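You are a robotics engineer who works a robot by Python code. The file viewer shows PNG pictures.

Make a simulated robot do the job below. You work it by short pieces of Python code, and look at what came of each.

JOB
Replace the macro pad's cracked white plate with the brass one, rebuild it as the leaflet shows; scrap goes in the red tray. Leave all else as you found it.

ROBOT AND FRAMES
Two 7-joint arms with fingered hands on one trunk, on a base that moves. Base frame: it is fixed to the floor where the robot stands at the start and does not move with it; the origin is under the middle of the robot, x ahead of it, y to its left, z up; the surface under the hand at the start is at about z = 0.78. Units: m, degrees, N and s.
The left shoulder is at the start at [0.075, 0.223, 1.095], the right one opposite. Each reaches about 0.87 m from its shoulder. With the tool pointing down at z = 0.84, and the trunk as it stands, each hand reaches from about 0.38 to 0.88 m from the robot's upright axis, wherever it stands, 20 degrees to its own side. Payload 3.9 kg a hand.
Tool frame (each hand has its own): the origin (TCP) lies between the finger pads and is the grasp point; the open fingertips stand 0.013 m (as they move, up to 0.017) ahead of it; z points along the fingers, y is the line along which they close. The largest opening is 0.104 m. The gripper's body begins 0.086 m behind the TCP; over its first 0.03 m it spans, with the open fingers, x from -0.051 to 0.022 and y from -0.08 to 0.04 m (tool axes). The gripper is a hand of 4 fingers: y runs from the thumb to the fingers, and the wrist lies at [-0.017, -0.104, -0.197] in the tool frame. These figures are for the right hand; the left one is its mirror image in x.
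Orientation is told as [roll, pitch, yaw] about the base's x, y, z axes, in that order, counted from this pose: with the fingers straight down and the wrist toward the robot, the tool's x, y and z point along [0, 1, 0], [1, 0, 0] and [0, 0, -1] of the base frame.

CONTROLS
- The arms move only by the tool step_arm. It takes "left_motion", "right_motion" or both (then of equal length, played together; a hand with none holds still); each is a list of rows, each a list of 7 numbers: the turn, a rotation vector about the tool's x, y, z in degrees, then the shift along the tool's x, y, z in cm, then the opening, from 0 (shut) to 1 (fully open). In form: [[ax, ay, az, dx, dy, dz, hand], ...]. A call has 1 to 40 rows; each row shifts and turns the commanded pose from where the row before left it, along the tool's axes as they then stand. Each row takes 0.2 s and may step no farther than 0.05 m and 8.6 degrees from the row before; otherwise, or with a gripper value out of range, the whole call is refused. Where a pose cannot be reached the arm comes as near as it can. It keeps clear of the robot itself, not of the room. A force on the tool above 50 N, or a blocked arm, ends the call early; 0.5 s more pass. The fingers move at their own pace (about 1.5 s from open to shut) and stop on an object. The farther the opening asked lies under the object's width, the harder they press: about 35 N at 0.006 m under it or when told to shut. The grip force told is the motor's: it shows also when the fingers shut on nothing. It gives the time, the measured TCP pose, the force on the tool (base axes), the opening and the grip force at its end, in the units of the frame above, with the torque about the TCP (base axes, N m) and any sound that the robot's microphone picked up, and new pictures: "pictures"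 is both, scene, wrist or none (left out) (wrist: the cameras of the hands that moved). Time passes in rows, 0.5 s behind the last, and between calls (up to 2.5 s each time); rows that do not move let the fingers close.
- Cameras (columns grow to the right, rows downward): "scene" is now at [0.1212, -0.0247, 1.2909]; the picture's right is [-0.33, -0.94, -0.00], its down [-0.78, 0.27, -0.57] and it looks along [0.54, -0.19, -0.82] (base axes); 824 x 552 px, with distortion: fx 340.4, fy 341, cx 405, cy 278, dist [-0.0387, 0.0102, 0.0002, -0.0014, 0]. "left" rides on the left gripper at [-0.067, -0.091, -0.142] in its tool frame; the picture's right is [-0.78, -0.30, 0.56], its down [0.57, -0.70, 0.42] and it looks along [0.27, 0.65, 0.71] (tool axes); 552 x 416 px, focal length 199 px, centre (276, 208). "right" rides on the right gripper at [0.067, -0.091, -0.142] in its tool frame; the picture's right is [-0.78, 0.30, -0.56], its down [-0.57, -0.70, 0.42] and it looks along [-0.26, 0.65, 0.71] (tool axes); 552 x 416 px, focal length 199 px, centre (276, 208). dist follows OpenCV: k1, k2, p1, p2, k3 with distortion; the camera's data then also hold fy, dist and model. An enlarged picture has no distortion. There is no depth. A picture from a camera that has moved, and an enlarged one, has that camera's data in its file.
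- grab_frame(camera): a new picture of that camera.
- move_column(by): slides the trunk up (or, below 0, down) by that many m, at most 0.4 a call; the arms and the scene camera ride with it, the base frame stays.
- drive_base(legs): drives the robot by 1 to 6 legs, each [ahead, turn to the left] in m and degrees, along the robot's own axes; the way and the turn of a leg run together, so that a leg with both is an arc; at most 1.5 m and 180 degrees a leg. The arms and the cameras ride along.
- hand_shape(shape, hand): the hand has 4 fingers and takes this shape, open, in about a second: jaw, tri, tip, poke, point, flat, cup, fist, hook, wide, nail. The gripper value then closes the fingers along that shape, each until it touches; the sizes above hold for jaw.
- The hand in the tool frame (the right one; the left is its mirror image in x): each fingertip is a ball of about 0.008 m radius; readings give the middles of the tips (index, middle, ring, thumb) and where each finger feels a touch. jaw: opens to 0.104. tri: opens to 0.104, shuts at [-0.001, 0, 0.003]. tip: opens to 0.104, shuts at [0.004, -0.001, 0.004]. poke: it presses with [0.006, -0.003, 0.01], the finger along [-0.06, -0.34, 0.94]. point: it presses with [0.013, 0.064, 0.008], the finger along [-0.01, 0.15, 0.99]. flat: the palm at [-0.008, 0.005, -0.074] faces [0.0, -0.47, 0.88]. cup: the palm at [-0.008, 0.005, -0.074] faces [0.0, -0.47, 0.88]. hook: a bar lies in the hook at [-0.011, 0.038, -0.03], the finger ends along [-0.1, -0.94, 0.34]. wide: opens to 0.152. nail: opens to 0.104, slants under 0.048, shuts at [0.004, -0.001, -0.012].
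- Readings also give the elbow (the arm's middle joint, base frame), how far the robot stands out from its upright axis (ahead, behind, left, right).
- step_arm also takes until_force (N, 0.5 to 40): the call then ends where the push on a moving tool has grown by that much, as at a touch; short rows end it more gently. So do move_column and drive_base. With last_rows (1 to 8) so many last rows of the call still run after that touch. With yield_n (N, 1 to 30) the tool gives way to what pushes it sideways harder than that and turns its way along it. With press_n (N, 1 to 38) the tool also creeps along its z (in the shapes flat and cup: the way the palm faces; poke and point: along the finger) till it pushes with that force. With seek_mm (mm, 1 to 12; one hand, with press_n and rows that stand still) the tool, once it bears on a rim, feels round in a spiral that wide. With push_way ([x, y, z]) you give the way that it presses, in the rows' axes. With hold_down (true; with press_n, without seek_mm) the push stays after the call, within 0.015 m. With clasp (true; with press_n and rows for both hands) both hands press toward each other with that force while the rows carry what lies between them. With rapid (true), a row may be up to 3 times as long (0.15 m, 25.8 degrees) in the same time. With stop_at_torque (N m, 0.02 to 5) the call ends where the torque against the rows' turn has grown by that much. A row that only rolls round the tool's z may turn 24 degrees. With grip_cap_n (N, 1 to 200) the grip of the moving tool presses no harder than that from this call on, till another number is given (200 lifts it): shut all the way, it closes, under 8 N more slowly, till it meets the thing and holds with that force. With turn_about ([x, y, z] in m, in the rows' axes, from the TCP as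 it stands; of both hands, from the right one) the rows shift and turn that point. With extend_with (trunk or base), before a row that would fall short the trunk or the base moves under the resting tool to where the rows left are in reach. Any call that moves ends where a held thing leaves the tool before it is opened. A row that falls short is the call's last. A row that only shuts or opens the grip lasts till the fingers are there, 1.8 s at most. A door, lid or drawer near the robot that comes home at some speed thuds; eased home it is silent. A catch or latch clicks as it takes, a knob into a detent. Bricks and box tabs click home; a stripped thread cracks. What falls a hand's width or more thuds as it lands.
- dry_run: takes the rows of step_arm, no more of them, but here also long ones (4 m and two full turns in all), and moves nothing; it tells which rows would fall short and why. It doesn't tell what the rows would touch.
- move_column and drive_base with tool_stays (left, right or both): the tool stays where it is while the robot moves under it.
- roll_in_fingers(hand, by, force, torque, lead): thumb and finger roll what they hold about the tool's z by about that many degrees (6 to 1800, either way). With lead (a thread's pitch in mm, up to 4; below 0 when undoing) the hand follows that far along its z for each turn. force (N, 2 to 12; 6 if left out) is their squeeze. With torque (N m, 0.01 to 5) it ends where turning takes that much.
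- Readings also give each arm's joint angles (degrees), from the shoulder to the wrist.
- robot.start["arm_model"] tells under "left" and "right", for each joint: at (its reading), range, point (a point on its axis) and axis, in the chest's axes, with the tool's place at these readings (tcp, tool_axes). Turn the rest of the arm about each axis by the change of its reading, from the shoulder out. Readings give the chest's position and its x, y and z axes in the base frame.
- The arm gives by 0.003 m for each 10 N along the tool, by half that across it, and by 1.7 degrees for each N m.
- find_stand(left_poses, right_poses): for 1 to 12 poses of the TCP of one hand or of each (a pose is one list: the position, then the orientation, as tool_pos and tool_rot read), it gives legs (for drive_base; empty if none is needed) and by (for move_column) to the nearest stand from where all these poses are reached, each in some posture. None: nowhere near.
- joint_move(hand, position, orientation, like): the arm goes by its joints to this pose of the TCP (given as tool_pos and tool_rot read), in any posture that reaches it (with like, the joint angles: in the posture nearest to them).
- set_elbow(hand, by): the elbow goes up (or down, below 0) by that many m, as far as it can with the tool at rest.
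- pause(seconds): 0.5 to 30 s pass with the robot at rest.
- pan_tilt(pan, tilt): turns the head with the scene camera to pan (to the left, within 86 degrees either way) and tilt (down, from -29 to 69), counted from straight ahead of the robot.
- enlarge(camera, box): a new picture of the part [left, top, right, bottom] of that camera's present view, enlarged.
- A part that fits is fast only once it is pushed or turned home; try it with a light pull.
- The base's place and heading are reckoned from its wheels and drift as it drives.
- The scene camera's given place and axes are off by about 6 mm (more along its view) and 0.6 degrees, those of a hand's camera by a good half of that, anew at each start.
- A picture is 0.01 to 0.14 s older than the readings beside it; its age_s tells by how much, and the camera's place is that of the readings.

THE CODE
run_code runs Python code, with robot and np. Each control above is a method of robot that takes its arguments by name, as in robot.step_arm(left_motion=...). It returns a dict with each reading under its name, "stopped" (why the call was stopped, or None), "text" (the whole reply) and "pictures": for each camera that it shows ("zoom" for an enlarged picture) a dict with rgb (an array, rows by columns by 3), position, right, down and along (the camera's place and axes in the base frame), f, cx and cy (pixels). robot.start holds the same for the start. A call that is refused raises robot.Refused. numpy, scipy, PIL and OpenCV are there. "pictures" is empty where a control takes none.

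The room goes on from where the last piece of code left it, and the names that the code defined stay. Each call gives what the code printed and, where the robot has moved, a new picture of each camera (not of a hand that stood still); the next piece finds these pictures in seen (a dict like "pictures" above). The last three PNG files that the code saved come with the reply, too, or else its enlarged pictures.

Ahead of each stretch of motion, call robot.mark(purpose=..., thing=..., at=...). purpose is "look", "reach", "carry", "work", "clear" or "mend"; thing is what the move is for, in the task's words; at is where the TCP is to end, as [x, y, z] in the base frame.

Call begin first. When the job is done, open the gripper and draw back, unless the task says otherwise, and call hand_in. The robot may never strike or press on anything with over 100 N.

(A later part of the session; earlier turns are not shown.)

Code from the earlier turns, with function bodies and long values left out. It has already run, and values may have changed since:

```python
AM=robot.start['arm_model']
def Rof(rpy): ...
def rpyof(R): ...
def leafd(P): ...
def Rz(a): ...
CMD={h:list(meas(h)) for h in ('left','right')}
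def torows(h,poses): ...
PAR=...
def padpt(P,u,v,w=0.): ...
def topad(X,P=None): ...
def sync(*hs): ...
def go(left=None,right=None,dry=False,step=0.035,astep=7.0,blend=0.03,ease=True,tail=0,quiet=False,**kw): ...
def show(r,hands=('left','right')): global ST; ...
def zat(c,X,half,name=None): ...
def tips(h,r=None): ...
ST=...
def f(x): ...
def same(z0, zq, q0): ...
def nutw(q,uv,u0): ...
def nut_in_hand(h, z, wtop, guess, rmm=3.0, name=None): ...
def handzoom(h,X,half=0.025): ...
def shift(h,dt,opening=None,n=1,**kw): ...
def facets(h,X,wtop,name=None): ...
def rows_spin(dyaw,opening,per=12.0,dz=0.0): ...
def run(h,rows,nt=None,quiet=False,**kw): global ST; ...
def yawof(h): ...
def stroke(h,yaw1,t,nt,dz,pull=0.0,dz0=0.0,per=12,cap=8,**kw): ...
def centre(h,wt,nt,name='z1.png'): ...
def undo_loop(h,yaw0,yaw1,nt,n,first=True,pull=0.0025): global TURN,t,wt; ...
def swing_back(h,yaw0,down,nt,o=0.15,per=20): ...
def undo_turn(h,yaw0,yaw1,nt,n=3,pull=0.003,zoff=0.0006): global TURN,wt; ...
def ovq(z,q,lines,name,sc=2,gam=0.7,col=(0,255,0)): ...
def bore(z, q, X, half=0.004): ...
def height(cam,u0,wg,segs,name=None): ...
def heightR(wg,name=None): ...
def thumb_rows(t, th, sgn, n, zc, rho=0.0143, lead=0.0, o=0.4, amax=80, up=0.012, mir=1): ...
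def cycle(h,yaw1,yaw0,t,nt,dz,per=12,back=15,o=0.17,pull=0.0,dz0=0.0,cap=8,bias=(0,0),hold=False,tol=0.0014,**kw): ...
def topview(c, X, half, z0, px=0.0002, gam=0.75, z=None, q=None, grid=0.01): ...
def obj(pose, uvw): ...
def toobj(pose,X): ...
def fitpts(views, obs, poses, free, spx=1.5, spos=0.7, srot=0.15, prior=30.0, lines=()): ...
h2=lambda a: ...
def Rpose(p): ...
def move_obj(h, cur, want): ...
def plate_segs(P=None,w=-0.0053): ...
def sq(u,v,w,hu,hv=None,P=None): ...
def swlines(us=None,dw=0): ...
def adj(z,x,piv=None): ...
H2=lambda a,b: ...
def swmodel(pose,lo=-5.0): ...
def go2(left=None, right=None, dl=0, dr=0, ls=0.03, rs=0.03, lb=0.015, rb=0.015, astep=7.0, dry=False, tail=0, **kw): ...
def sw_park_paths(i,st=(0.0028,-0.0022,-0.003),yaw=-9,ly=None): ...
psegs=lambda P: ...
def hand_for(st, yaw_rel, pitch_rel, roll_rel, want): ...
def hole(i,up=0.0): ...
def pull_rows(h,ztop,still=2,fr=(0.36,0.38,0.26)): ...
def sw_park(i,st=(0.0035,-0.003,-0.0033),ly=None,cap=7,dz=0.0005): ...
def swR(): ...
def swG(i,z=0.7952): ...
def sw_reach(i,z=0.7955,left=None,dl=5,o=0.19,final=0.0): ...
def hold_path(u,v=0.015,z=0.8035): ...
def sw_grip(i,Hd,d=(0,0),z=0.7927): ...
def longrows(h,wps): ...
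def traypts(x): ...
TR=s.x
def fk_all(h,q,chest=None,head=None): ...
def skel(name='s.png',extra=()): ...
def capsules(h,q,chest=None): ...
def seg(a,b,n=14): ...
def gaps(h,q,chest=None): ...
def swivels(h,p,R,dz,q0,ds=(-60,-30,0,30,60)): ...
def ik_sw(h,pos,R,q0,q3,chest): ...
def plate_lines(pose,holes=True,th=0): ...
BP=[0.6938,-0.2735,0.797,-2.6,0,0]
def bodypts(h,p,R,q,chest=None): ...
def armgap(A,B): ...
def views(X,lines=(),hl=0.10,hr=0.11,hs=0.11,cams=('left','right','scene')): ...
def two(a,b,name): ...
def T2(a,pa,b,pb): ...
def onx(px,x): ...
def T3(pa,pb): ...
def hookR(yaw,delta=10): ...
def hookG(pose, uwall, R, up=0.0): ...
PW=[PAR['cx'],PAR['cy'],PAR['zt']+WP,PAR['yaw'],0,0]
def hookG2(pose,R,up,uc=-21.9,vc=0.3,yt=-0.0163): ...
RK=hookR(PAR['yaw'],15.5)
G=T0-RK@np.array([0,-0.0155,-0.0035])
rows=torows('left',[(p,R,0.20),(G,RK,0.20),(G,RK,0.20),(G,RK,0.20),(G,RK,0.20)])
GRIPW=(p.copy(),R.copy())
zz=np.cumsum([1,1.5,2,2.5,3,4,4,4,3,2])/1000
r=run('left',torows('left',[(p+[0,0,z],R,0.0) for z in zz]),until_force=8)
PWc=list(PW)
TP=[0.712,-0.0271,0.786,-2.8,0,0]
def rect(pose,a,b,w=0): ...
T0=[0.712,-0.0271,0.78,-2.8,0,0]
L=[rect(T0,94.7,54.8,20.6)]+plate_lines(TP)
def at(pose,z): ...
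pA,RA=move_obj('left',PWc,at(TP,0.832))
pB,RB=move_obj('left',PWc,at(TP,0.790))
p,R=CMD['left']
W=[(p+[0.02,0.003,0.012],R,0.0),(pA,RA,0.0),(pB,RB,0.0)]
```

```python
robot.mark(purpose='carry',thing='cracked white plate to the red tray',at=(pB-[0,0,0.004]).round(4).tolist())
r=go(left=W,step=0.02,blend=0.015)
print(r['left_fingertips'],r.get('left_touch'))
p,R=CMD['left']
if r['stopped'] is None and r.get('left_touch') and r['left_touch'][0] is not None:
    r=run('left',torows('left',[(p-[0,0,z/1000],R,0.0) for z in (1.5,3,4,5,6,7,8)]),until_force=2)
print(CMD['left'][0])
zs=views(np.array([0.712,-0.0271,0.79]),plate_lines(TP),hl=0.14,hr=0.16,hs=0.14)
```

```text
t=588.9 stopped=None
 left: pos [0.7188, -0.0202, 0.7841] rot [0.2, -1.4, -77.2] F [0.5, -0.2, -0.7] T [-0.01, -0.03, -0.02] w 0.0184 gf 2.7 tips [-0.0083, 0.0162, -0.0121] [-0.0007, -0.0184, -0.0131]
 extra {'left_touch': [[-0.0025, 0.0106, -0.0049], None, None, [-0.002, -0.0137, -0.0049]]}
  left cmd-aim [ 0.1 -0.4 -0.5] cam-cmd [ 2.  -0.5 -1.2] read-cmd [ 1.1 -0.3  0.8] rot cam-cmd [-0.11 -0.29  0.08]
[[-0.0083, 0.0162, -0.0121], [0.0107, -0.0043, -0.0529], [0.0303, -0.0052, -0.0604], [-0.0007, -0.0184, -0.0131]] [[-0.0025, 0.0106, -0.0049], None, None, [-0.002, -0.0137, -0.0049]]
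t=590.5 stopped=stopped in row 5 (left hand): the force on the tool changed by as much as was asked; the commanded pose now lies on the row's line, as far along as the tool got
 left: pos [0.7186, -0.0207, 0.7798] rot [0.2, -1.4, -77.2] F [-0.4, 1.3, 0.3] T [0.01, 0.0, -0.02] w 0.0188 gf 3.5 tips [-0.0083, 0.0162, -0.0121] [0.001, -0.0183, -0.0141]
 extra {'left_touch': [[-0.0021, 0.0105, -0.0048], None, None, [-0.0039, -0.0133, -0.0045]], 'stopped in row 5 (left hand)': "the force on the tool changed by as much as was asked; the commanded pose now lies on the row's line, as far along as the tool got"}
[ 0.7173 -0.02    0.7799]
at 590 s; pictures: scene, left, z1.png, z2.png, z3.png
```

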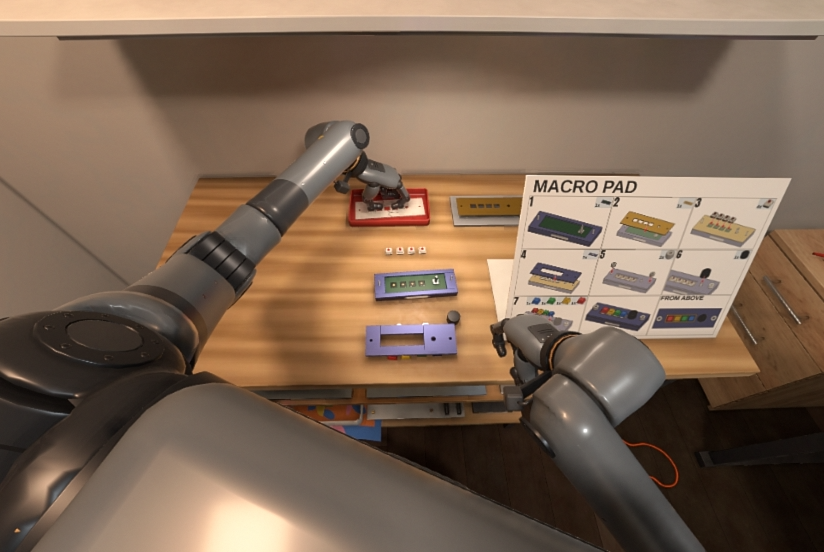

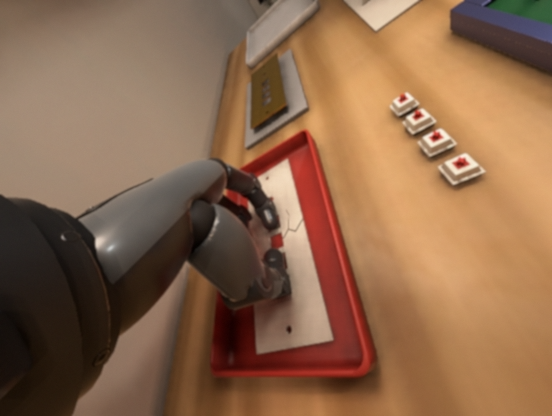

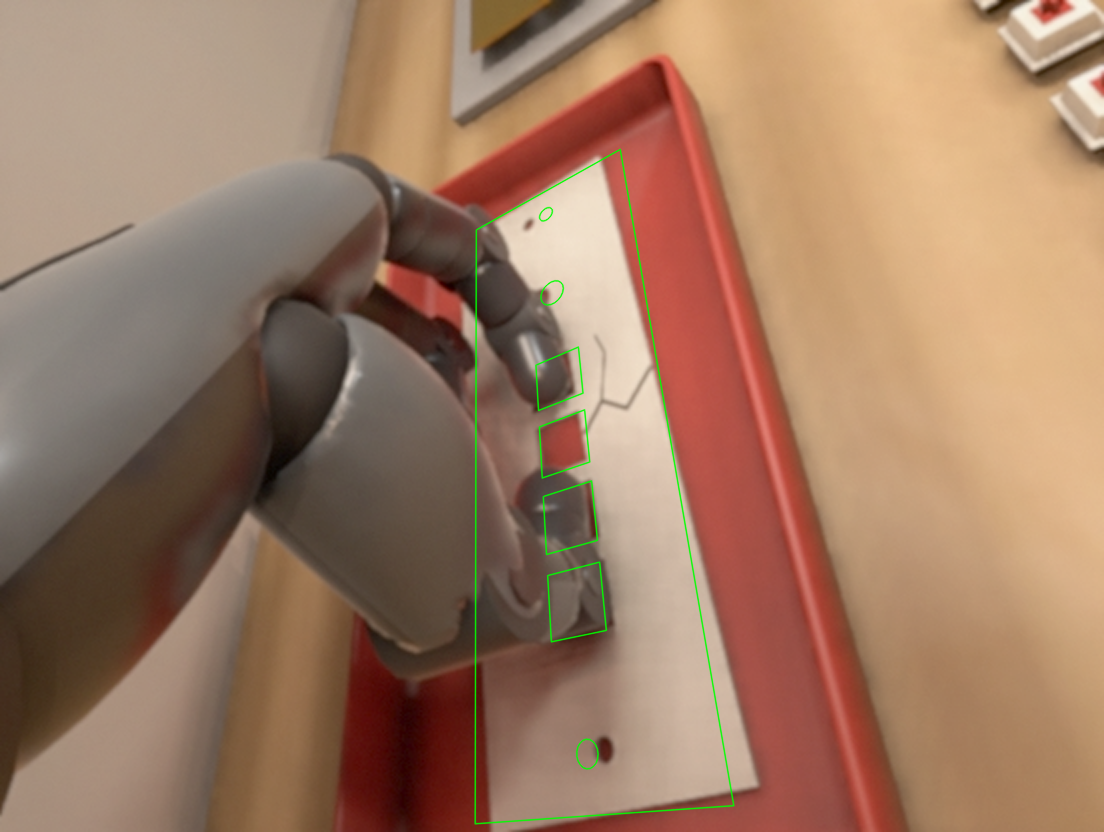

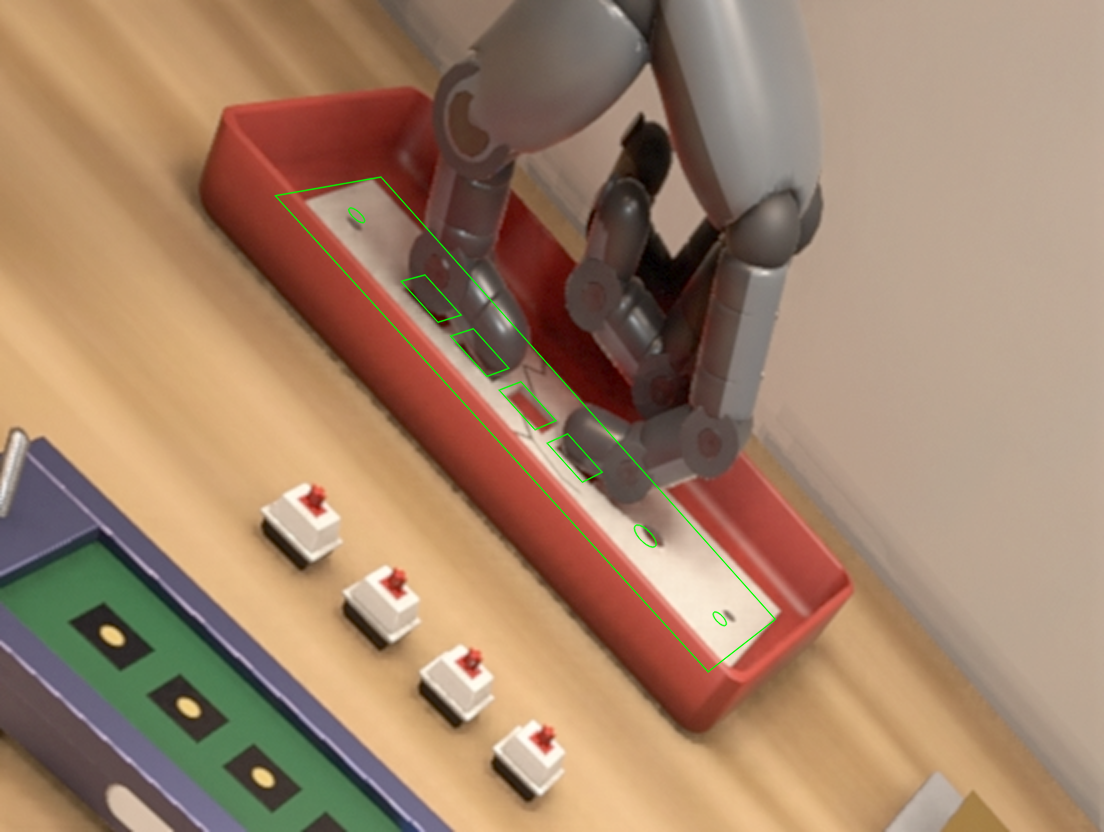

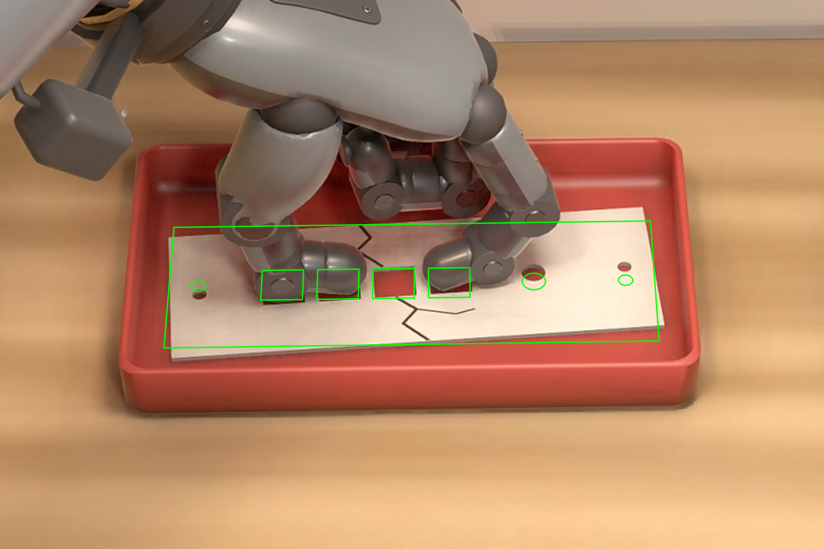

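```python
print(BP)
BPp=[0.6938,-0.2735,0.7975,-2.6,0,0]
zb=views(np.array(BPp[:3]),plate_lines(BPp),hl=0.10,hr=0.12,hs=0.10)
```

```text
[0.6938, -0.2735, 0.797, -2.6, 0, 0]
at 590 s; pictures: z1.png, z2.png, z3.png
```

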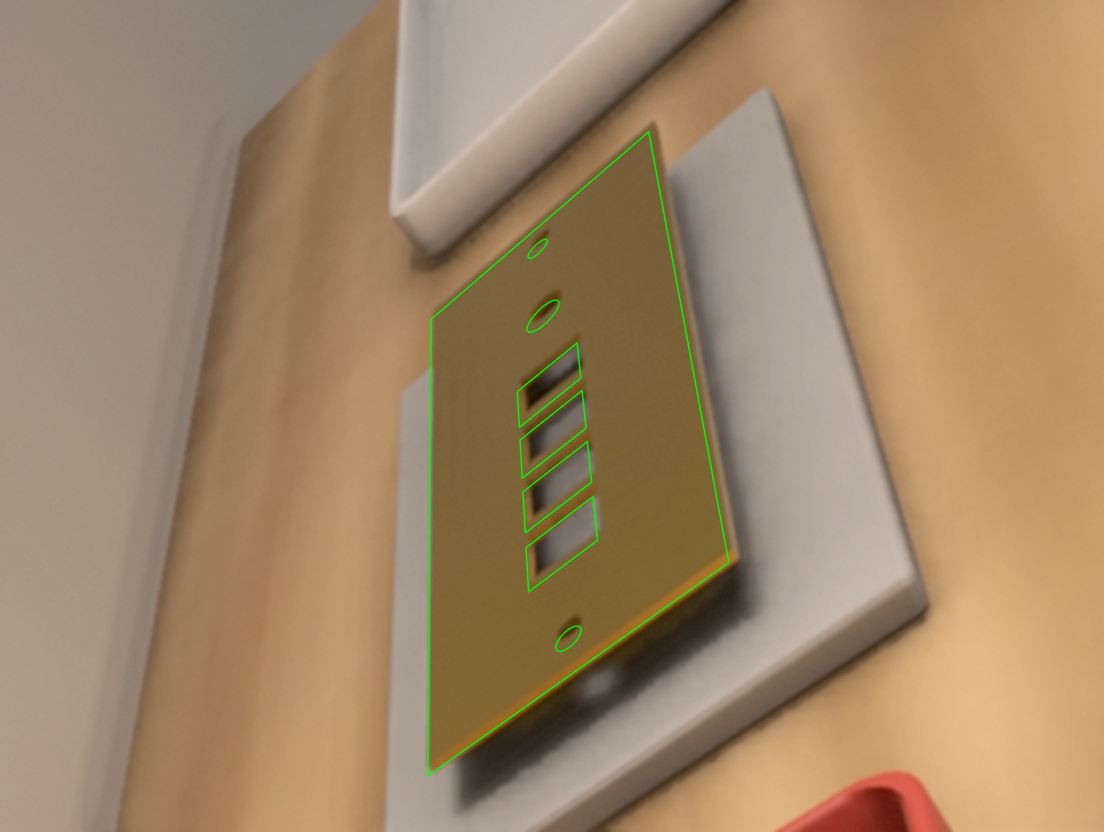

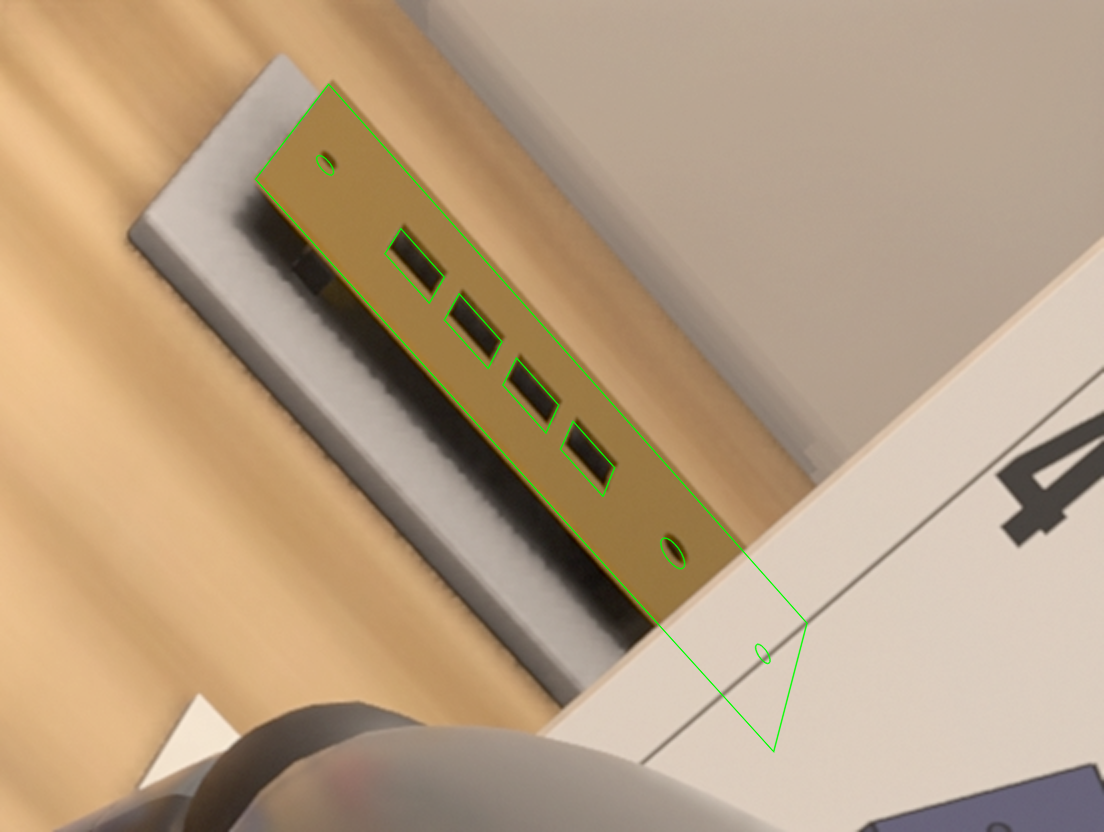

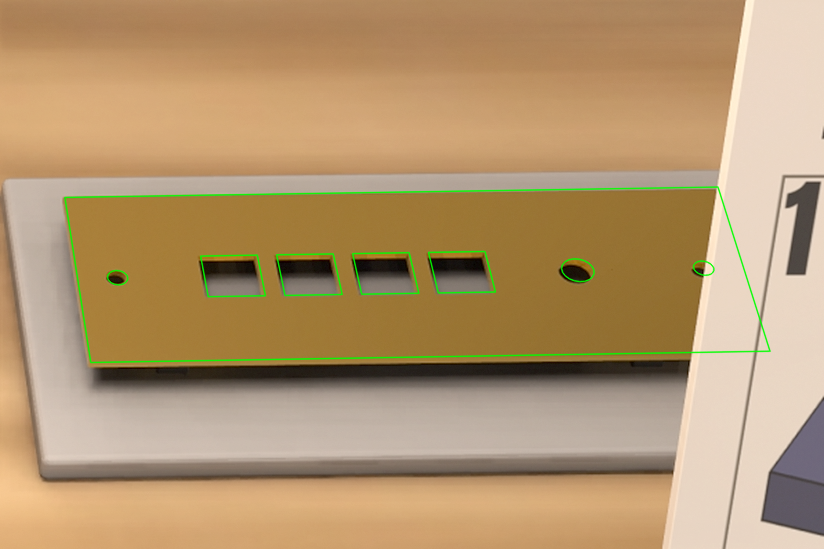

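```python
BPp=[0.6939,-0.2737,0.7978,-2.6,0,0]
RBg=hookR(BPp[3],13)
GB=hookG2(BPp,RBg,0.004,uc=-21.9,vc=0.7)
print(GB,rpyof(RBg))
q=np.array(ST['left_joint angles']);ch=np.array(ST['chest position']);print(q,ch,ST['left_elbow'],gaps('left',q))
for q3 in (q[2]-30,q[2]-15,q[2],q[2]+15,q[2]+30):
    s,e=ik_sw('left',GB-[0,0,0.007],RBg,q,q3,ch);print(round(q3),s.round(0),round(e,3),gaps('left',s,ch),fk_all('left',s,ch)[0][3].round(3))
p,R=CMD['left']
W=[(p+[0,0,0.006],R,0.232),(p+[0,-0.004,0.036],R,0.232),(GB+[0,0.012,0.02],RBg,0.232),(GB,RBg,0.232)]
go(left=W,dry=True,step=0.025,blend=0.012)
print('leaflet vs hand',min(leafd(np.array([GB+RBg@np.array(x)])) for x in ([-0.067,-0.091,-0.142],[-0.09,-0.11,-0.16],[-0.03,0.07,-0.05],[-0.03,0.04,-0.13])))
```

```text
[ 0.6985 -0.268   0.7982] [  0.   -1.2 -79.6]
[ 33.9  37.3 -17.3  66.4  70.6 -65.7 -48. ] [-0.0122  0.0032  1.176 ] [0.3815, 0.2236, 1.0033] {'upper': 0.406, 'elbow': 0.361, 'fore': 0.297, 'wrist': 0.297, 'flange': 0.339}
-47 [ 69.  11. -47.  20.  85. -47. -48.] 0.037 {'upper': 0.218, 'elbow': 0.148, 'fore': 0.097, 'wrist': 0.124, 'flange': 0.176} [0.399 0.016 1.095]
-32 [ 68.   9. -32.  20.  71. -50. -49.] 0.04 {'upper': 0.215, 'elbow': 0.143, 'fore': 0.095, 'wrist': 0.125, 'flange': 0.175} [0.395 0.012 1.092]
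-17 [ 68.   6. -17.  18.  57. -51. -51.] 0.045 {'upper': 0.211, 'elbow': 0.137, 'fore': 0.092, 'wrist': 0.125, 'flange': 0.175} [0.391 0.007 1.091]
-2 [ 68.   3.  -3.  17.  44. -52. -53.] 0.051 {'upper': 0.208, 'elbow': 0.13, 'fore': 0.088, 'wrist': 0.126, 'flange': 0.174} [0.389 0.001 1.094]
13 [ 69.   1.  12.  15.  31. -53. -56.] 0.058 {'upper': 0.206, 'elbow': 0.124, 'fore': 0.084, 'wrist': 0.126, 'flange': 0.173} [ 0.388 -0.003  1.098]
15 left hand would fall short: row 14 (row 14: the arm is stretched; short by 0.004 m and 0.0 degrees; the last pose is in reach with the trunk moved by -0.05 m; with extend_with the robot looks for a place from which the rows are in reach)
leaflet vs hand 0.13751967431622866
at 590 s; pictures: scene
```

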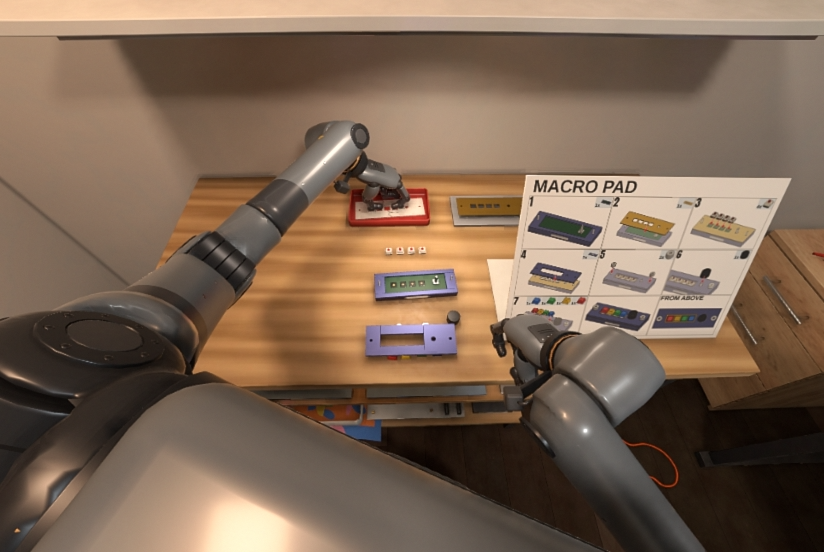

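```python
print(AM['left']['range'])
for dz in (0.05,0.08,0.11,0.15):
    c2=ch-[0,0,dz]
    s,e=ik_sw('left',GB-[0,0,0.007],RBg,q,-25,c2);s2,e2=ik_sw('left',GB+[0,0,0.02],RBg,q,-25,c2)
    s3,e3=ik_sw('left',GRIPW[0],GRIPW[1],q,-25,c2)
    qr=np.array(ST['right_joint angles']);s4,e4=ik_sw('right',CMD['right'][0],CMD['right'][1],qr,qr[2],c2)
    print(dz,s.round(0),round(e,4),gaps('left',s,c2),'|',s3.round(0),round(e3,4),fk_all('left',s3,c2)[0][3].round(3),'| R',s4.round(0),round(e4,4),fk_all('right',s4,c2)[0][3].round(3),min(gaps('right',s4,c2).values()))
print(ST['stands out'])
```

```text
[[-66.0, 170.0], [-23.0, 147.0], [-147.0, 147.0], [2.0, 144.0], [-164.0, 164.0], [-115.0, 115.0], [-172.0, 172.0]]
0.05 [ 65.  12. -25.  33.  60. -60. -41.] 0.0 {'upper': 0.22, 'elbow': 0.152, 'fore': 0.104, 'wrist': 0.127, 'flange': 0.182} | [  6.  52. -25. 128.  51. -63.  -1.] 0.0 [0.295 0.345 0.942] | R [  -4.   12.  -45.  144.   -4. -102.   13.] 0.0277 [-0.067 -0.26   0.838] 0.145
0.08 [ 64.  14. -25.  40.  59. -63. -36.] 0.0 {'upper': 0.227, 'elbow': 0.161, 'fore': 0.109, 'wrist': 0.125, 'flange': 0.182} | [  9.  58. -25. 131.  55. -62.   3.] 0.0 [0.313 0.355 0.939] | R [ -20.  -23.  -45.  140.  -28. -103.  -20.] 0.0251 [-0.04  -0.082  0.844] 0.147
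0.11 [ 64.  16. -25.  45.  59. -67. -33.] 0.0 {'upper': 0.23, 'elbow': 0.167, 'fore': 0.112, 'wrist': 0.124, 'flange': 0.182} | [ 13.  64. -25. 134.  60. -61.   7.] 0.0 [0.33  0.363 0.94 ] | R [ -12.  -23.  -45.  142.  -28. -111.  -17.] 0.0306 [-0.015 -0.096  0.809] 0.148
0.15 [ 66.  18. -25.  49.  60. -70. -30.] 0.0 {'upper': 0.232, 'elbow': 0.172, 'fore': 0.115, 'wrist': 0.123, 'flange': 0.182} | [ 19.  72. -25. 136.  68. -60.  11.] 0.0 [0.347 0.372 0.944] | R [  -6.  -23.  -46.  144.  -30. -115.  -15.] 0.0964 [ 0.009 -0.108  0.767] 0.151
[0.722, 0.235, 0.448, 0.44]
at 590 s; pictures: none, as the robot has not moved
```

```python
DZ=0.055
GH=GB+[0,0,DZ]
s,e=ik_sw('left',GH,RBg,q,-25,ch)
print({k:(a.round(3).tolist(),b.round(3).tolist()) for k,(a,b,r_) in capsules('left',s,ch).items()})
p,R=CMD['left']
W=[(p+[0,0,0.012],R,0.232),(p+[0,-0.006,0.05],R,0.232),(GH+[0,0.03,0.0],RBg,0.232),(GH,RBg,0.232)]
go(left=W,dry=True,step=0.025,blend=0.025)
robot.mark(purpose='clear',thing='cracked white plate',at=(p+[0,0,0.012]).round(4).tolist())
r=run('left',torows('left',[(p+[0,0,0.0005],R,0.232),(p+[0,0,0.001],R,0.232),(p+[0,0,0.004],R,0.232),(p+[0,0,0.012],R,0.232)]))
zs=views(np.array([0.712,-0.0271,0.79]),[],hl=0.14,hr=0.16,hs=0.14,cams=('right','scene'))
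```

```text
{'upper': ([0.236, 0.131, 1.149], [0.405, 0.038, 1.08]), 'elbow': ([0.418, 0.05, 1.056], [0.494, -0.029, 1.061]), 'fore': ([0.494, -0.029, 1.061], [0.654, -0.197, 1.071]), 'wrist': ([0.654, -0.197, 1.071], [0.702, -0.152, 1.044]), 'flange': ([0.695, -0.158, 1.048], [0.706, -0.216, 0.973])}
15 every row is in reach
t=592.1 stopped=None
 left: pos [0.717, -0.0209, 0.7923] rot [-0.2, -1.3, -77.2] F [0.4, 0.3, -0.1] T [-0.04, 0.01, 0.01] w 0.0238 gf 0.0 tips [-0.0093, 0.0184, -0.0118] [0.0004, -0.0213, -0.0141]
at 592 s; pictures: scene, left, z1.png, z2.png
```

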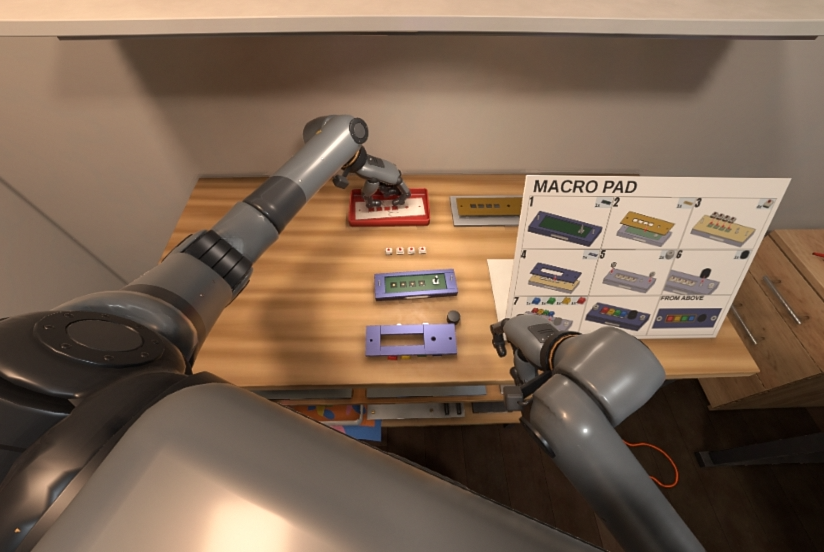

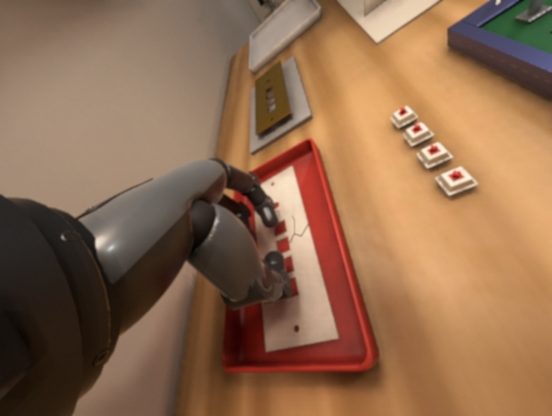

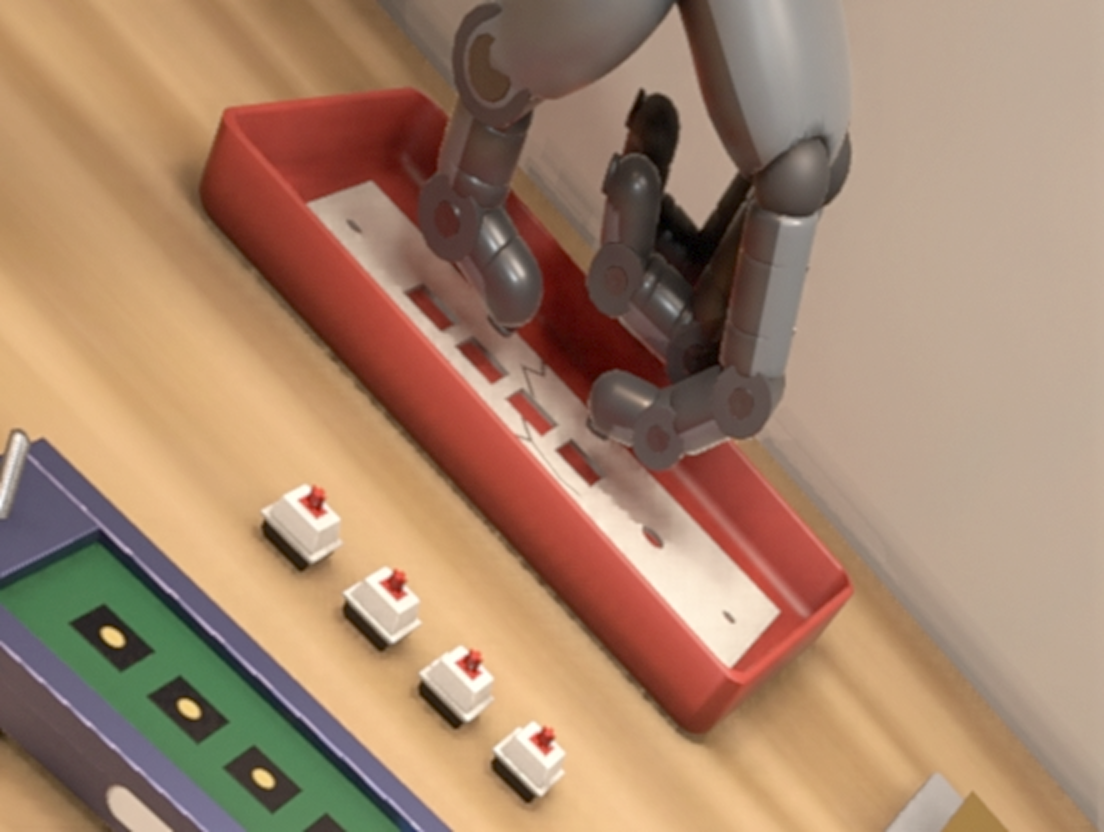

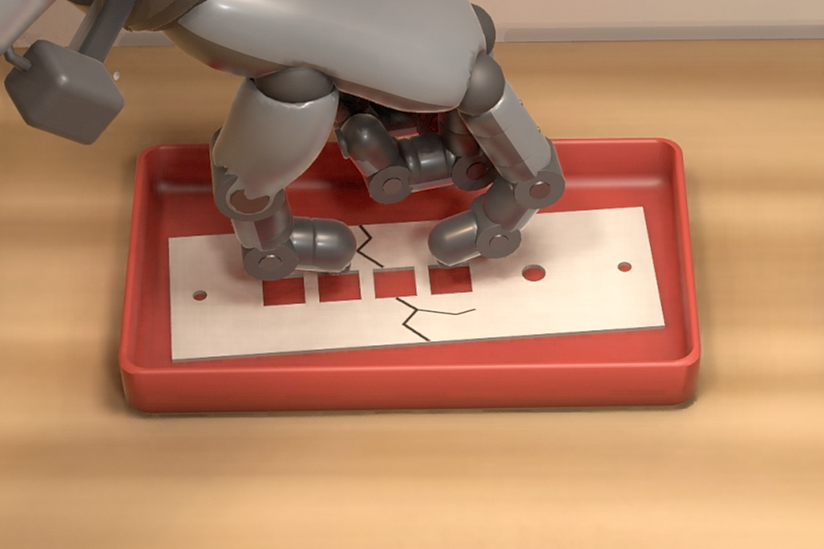

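```python
zbase=[zat('right',padpt(PAR,0,0,-0.005),0.11),zat('scene',padpt(PAR,0,0,-0.005),0.10)]
p,R=CMD['left']
W=[(p+[0,-0.006,0.04],R,0.232),(GH+[0,0.03,0.0],RBg,0.232),(GH,RBg,0.232)]
robot.mark(purpose='reach',thing='brass plate',at=GB.round(4).tolist())
r=go(left=W,step=0.028,blend=0.025)
print(r['left_joint angles'],r['chest position'])
if r['stopped'] is None:
    r=robot.move_column(by=-DZ);show(r);sync();print(CMD['left'][0],CMD['right'][0],r['chest position'],r['left_joint angles'])
zb=views(np.array(BPp[:3]),plate_lines(BPp),hl=0.10,hr=0.12,hs=0.10,cams=('left','scene'))
```

```text
t=595.1 stopped=None
 left: pos [0.698, -0.2678, 0.8512] rot [0.0, -1.1, -79.2] F [0.5, 0.7, 0.6] T [-0.03, -0.01, -0.01] w 0.0238 gf 0.0 tips [-0.0093, 0.0184, -0.0118] [0.0004, -0.0213, -0.0141]
  left cmd-aim [ 0.1 -0.1 -0.1] cam-cmd [ 0.4  0.2 -0.7] read-cmd [-0.7  0.3 -1.9] rot cam-cmd [0.23 0.1  0.28]
[64.0, 14.4, -29.3, 38.0, 63.1, -60.2, -36.9] [-0.012, 0.0033, 1.176]
t=596.4 stopped=None
 left: pos [0.6987, -0.2678, 0.7988] rot [0.0, -1.1, -79.7] F [0.2, 0.4, 0.3] T [-0.03, 0.02, -0.01] w 0.0238 gf 0.0 tips [-0.0093, 0.0184, -0.0118] [0.0004, -0.0213, -0.0141]
 right: pos [0.2843, -0.2004, 0.7966] rot [0.4, 5.0, 5.0] F [0.2, 0.1, 0.0] T [0.02, -0.01, -0.01] w 0.0207 gf 0.1 tips [0.0082, 0.0168, -0.0124] [-0.0003, -0.019, -0.0126]
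[ 0.6984 -0.2681  0.7978] [ 0.285  -0.1996  0.7957] [-0.0119, 0.0014, 1.1206] [64.2, 14.7, -30.0, 37.9, 64.2, -60.2, -37.3]
at 596 s; pictures: scene, right, left, z1.png, z2.png
```

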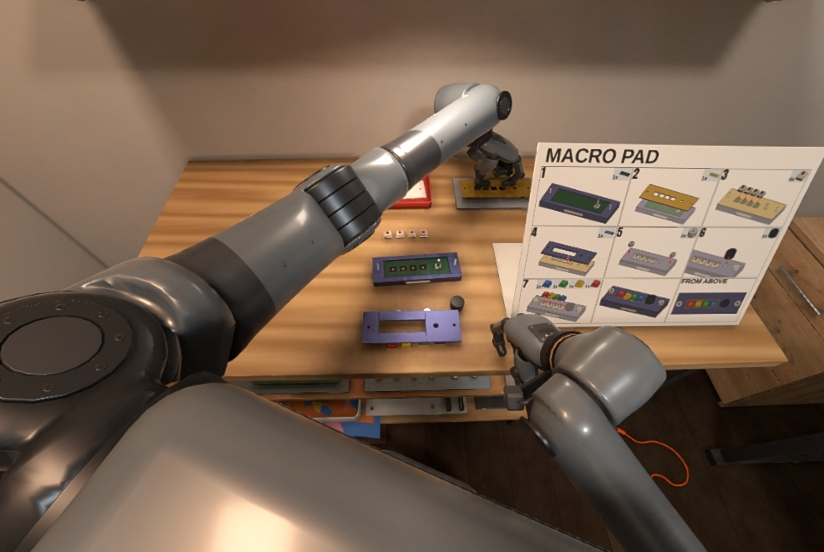

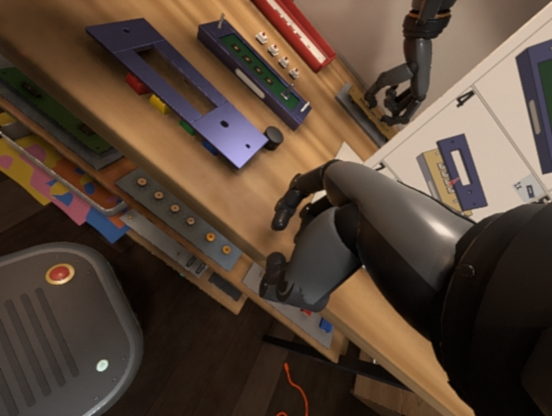

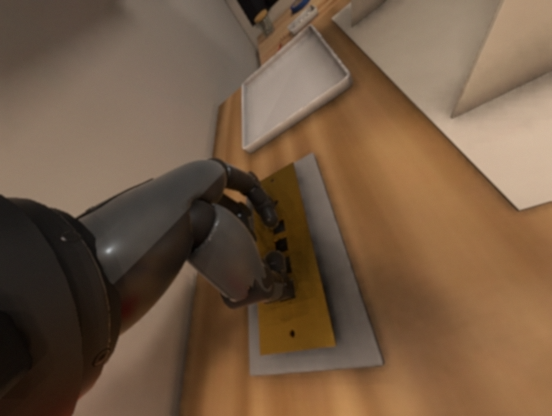

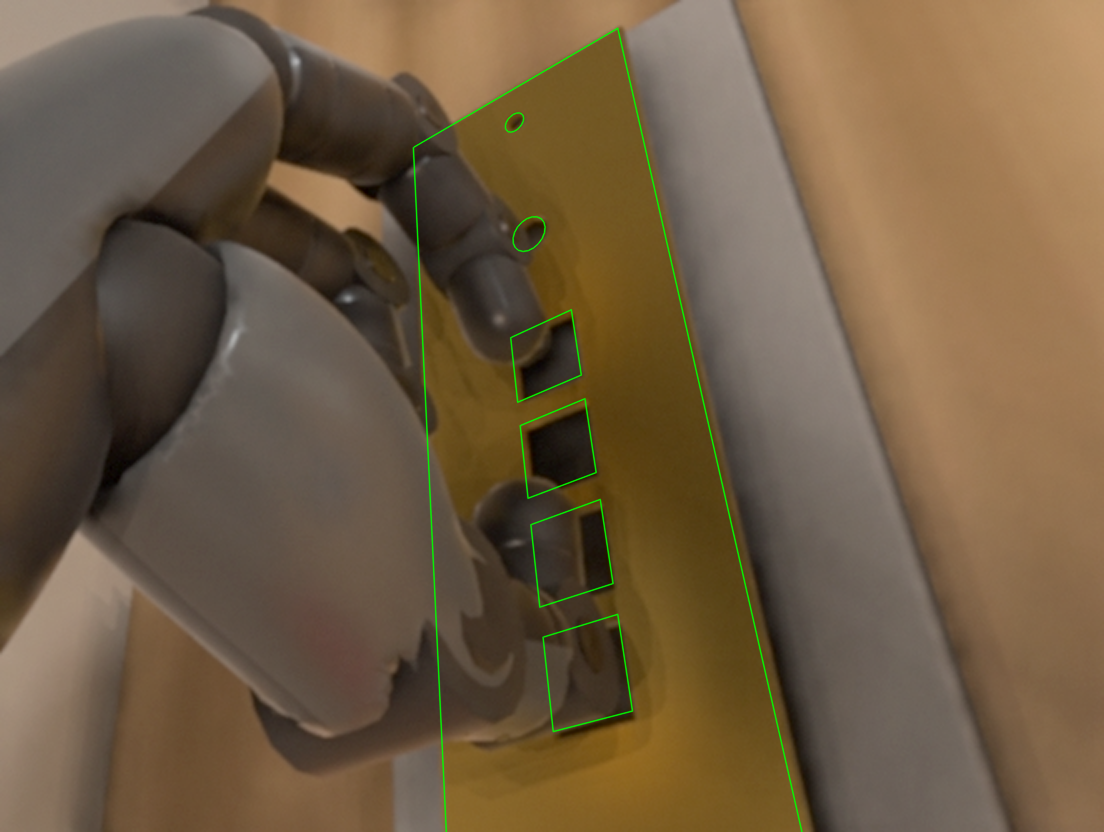

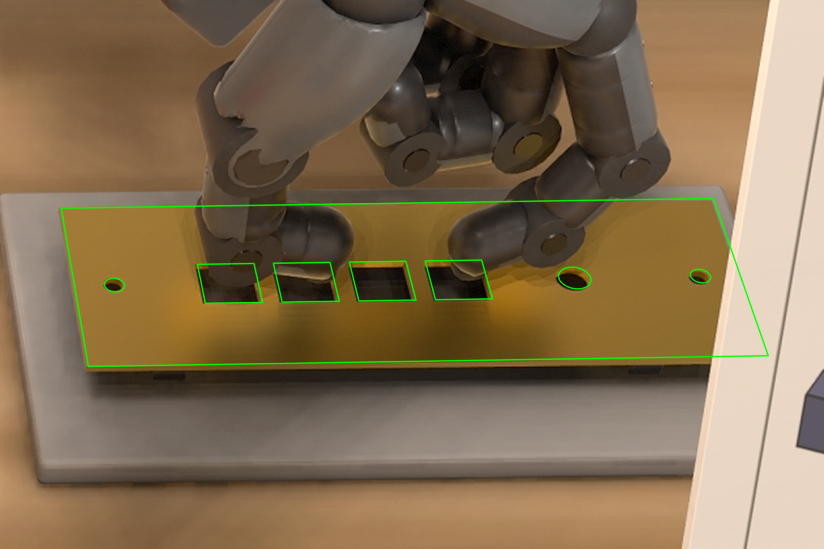

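```python
RBg=Rof([0,1.0,BPp[3]-90+13.5])
T0=obj(BPp,[-0.0221,0.0006,0])[0]
def Gof(d): return T0-RBg@np.array([0,-0.0163,-0.004])-np.array([0,0,d])
print(Gof(-0.002),Gof(0.0008),CMD['left'][0])
robot.mark(purpose='reach',thing='brass plate',at=Gof(0.002).round(4).tolist())
r=go(left=[(Gof(-0.002),RBg,0.232),(Gof(0.0006),RBg,0.232)],step=0.0018,astep=1.5,blend=0.0005,ease=False)
print(r.get('left_touch'))
r=run('left',[[0,0,0,0,0,0,0.232]]*2+[[0,0,0,0,0,0,0.20]]*4,press_n=3,push_way=(CMD['left'][1].T@np.array([0,0,-1.])).tolist())
print(CMD['left'][0],r.get('left_touch'))
zs=views(obj(BPp,[-0.006,0,0])[0],[],hl=0.05,hr=0.045,hs=0.05,cams=('left','right','scene'))
```

```text
[ 0.6986 -0.2676  0.7955] [ 0.6986 -0.2676  0.7927] [ 0.6984 -0.2681  0.7978]
t=597.5 stopped=None
 left: pos [0.6982, -0.2688, 0.7945] rot [0.0, 0.8, -79.3] F [-0.4, -0.4, 3.5] T [-0.06, 0.04, 0.01] w 0.0244 gf 0.1 tips [-0.009, 0.0174, -0.0123] [0.0004, -0.0213, -0.0141]
 extra {'left_touch': [[-0.0123, 0.0213, -0.0055], None, None, None]}
  left cmd-aim [-0.   0.1 -0.2] cam-cmd [ 1.  -0.3  1.2] read-cmd [-0.3 -1.3  1.7] rot cam-cmd [-0.04 -0.05 -0.09]
[[-0.0123, 0.0213, -0.0055], None, None, None]
t=599.0 stopped=stopped in row 6 (left hand): the held thing left the tool; the commanded pose is now the measured one
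 left: pos [0.6983, -0.2685, 0.7946] rot [0.0, 0.9, -79.2] F [0.4, 0.9, 3.6] T [0.0, 0.0, -0.01] w 0.0212 gf 0.0 tips [-0.0086, 0.0173, -0.0117] [0.0002, -0.0181, -0.0131]
 extra {'left_mean force': [-0.16, -0.17, 2.65], 'left_touch': [[-0.0089, 0.0218, -0.0052], None, None, [-0.0049, -0.0136, -0.0038]], 'right_mean force': [-0.13, -0.12, -0.18], 'stopped in row 6 (left hand)': 'the held thing left the tool; the commanded pose is now the measured one'}
[ 0.6983 -0.2669  0.7934] [[-0.0089, 0.0218, -0.0052], None, None, [-0.0049, -0.0136, -0.0038]]
at 599 s; pictures: scene, left, z1.png, z2.png, z3.png
```

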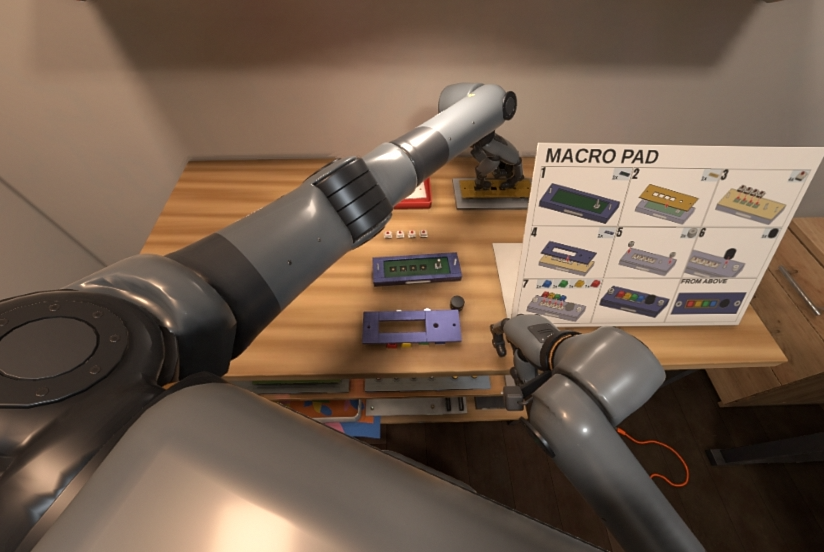

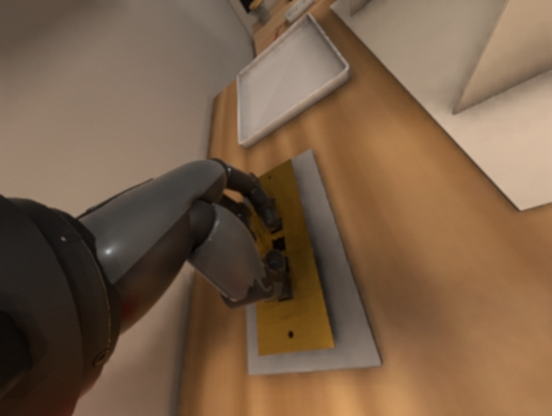

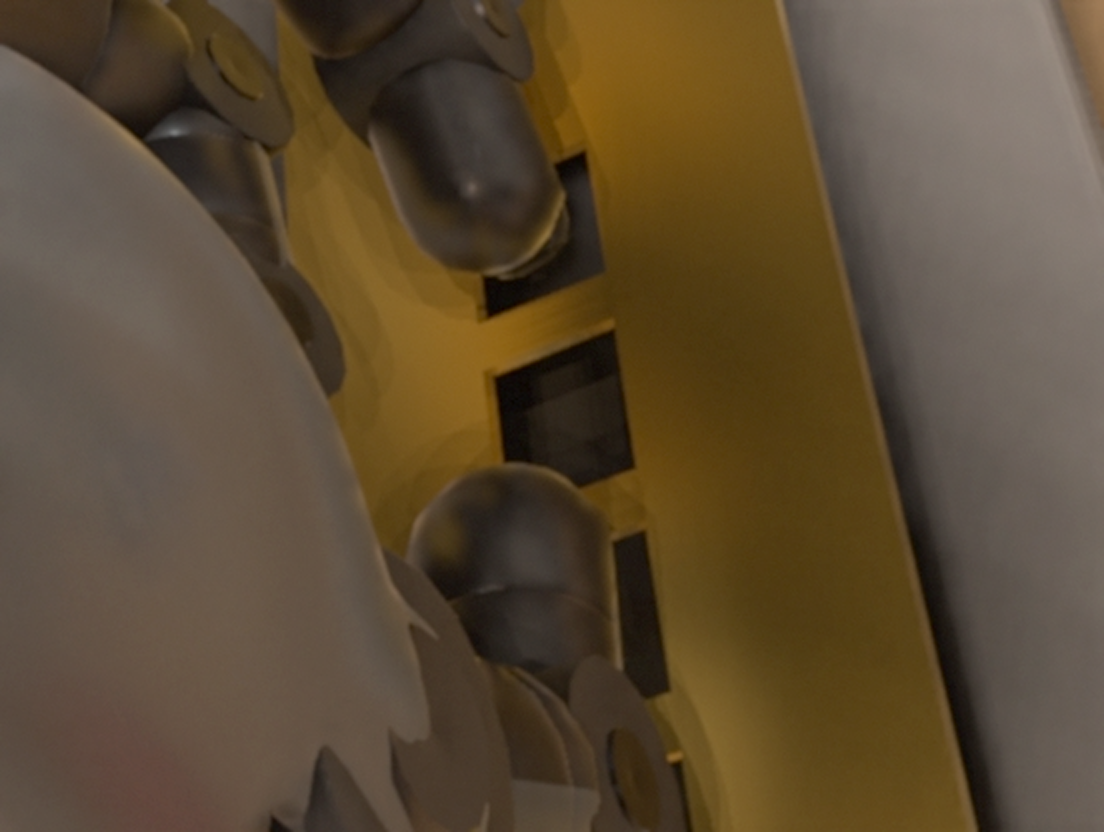

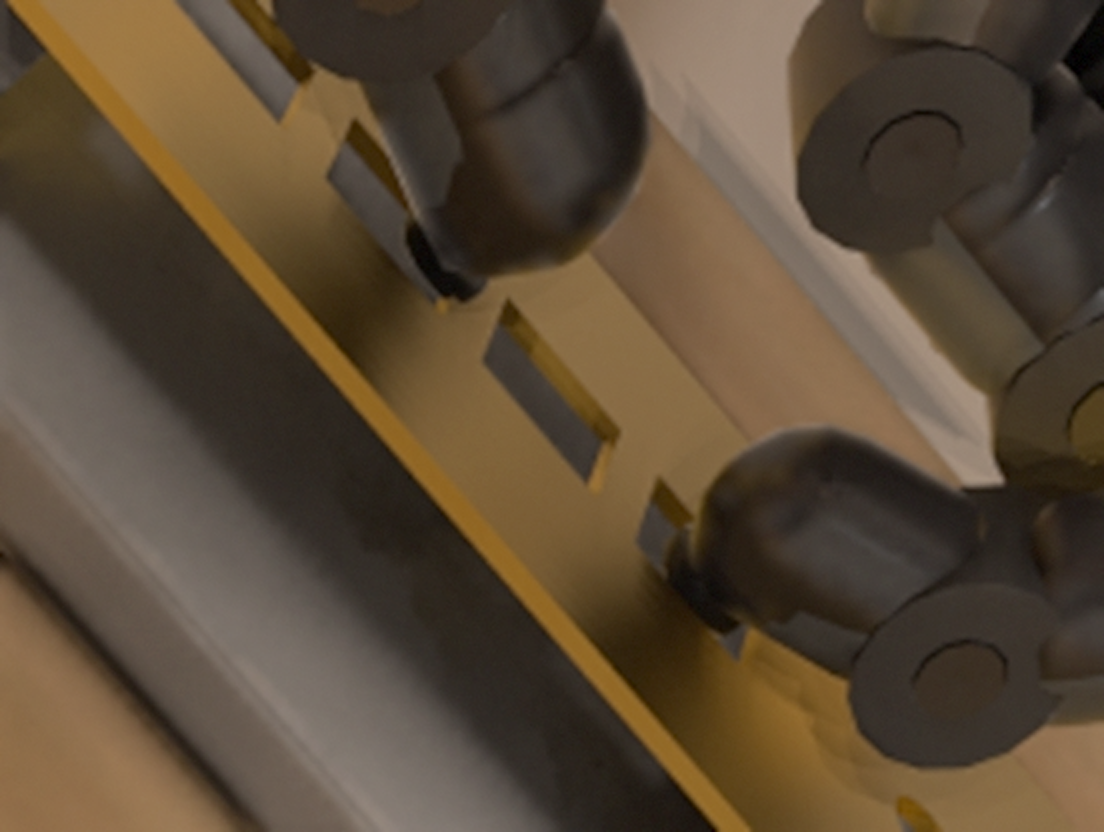

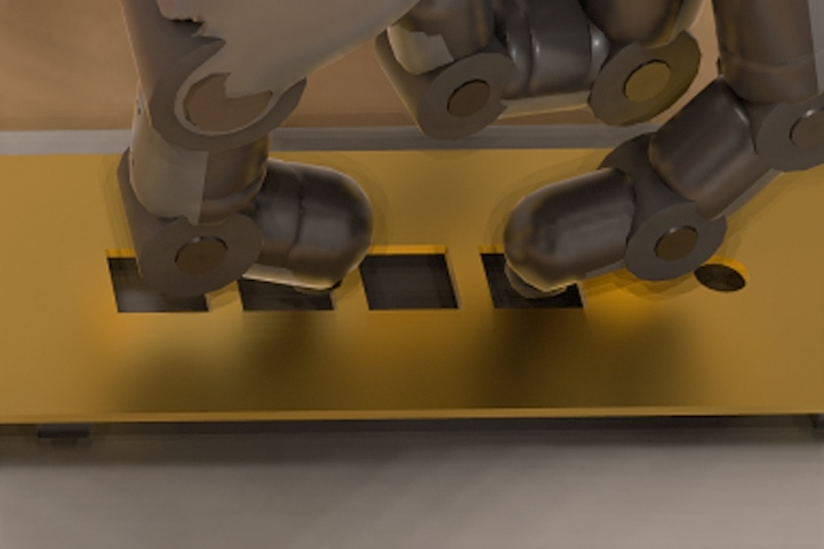

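```python
p,R=CMD['left']
d=Rz(BPp[3])@np.array([-0.0004,0.0036,0])
RBg=Rof([0,0.3,BPp[3]-90+13.5])
r=run('left',torows('left',[(p+[0,0,0.0015],R,0.20),(p+[0,0,0.0018]+d*0.5,RBg,0.20),(p+[0,0,0.0012]+d,RBg,0.20),(p+[0,0,0.0002]+d,RBg,0.20)]))
print(CMD['left'][0],r.get('left_touch'))
r=run('left',[[0,0,0,0,0,0,0.20]]*6,press_n=3,push_way=(CMD['left'][1].T@np.array([0,0,-1.])).tolist())
print(CMD['left'][0],r.get('left_touch'))
zs=views(obj(BPp,[-0.006,0,0])[0],[],hl=0.05,hr=0.045,hs=0.05,cams=('left','right','scene'))
```

```text
t=600.3 stopped=None
 left: pos [0.698, -0.2649, 0.7948] rot [0.0, 0.4, -79.1] F [-0.9, -0.9, 1.4] T [-0.01, 0.02, -0.02] w 0.0212 gf 0.1 tips [-0.009, 0.0168, -0.0113] [0.0002, -0.0181, -0.0131]
 extra {'left_touch': [[-0.0092, 0.0232, -0.0062], None, None, [0.0042, -0.016, -0.0051]]}
[ 0.6981 -0.2635  0.7935] [[-0.0092, 0.0232, -0.0062], None, None, [0.0042, -0.016, -0.0051]]
t=601.7 stopped=None
 left: pos [0.698, -0.2652, 0.7943] rot [0.0, 0.3, -79.1] F [0.8, 0.9, 2.6] T [-0.05, 0.03, 0.0] w 0.0207 gf 0.0 tips [-0.0095, 0.0172, -0.0121] [-0.0005, -0.0187, -0.0126]
 extra {'left_mean force': [0.08, -0.11, 2.59], 'left_touch': [[-0.0086, 0.024, -0.0052], None, None, [0.0018, -0.02, -0.0059]], 'right_mean force': [0.13, -0.26, 0.46]}
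[ 0.6982 -0.2634  0.7916] [[-0.0086, 0.024, -0.0052], None, None, [0.0018, -0.02, -0.0059]]
at 602 s; pictures: scene, left, z1.png, z2.png, z3.png
```

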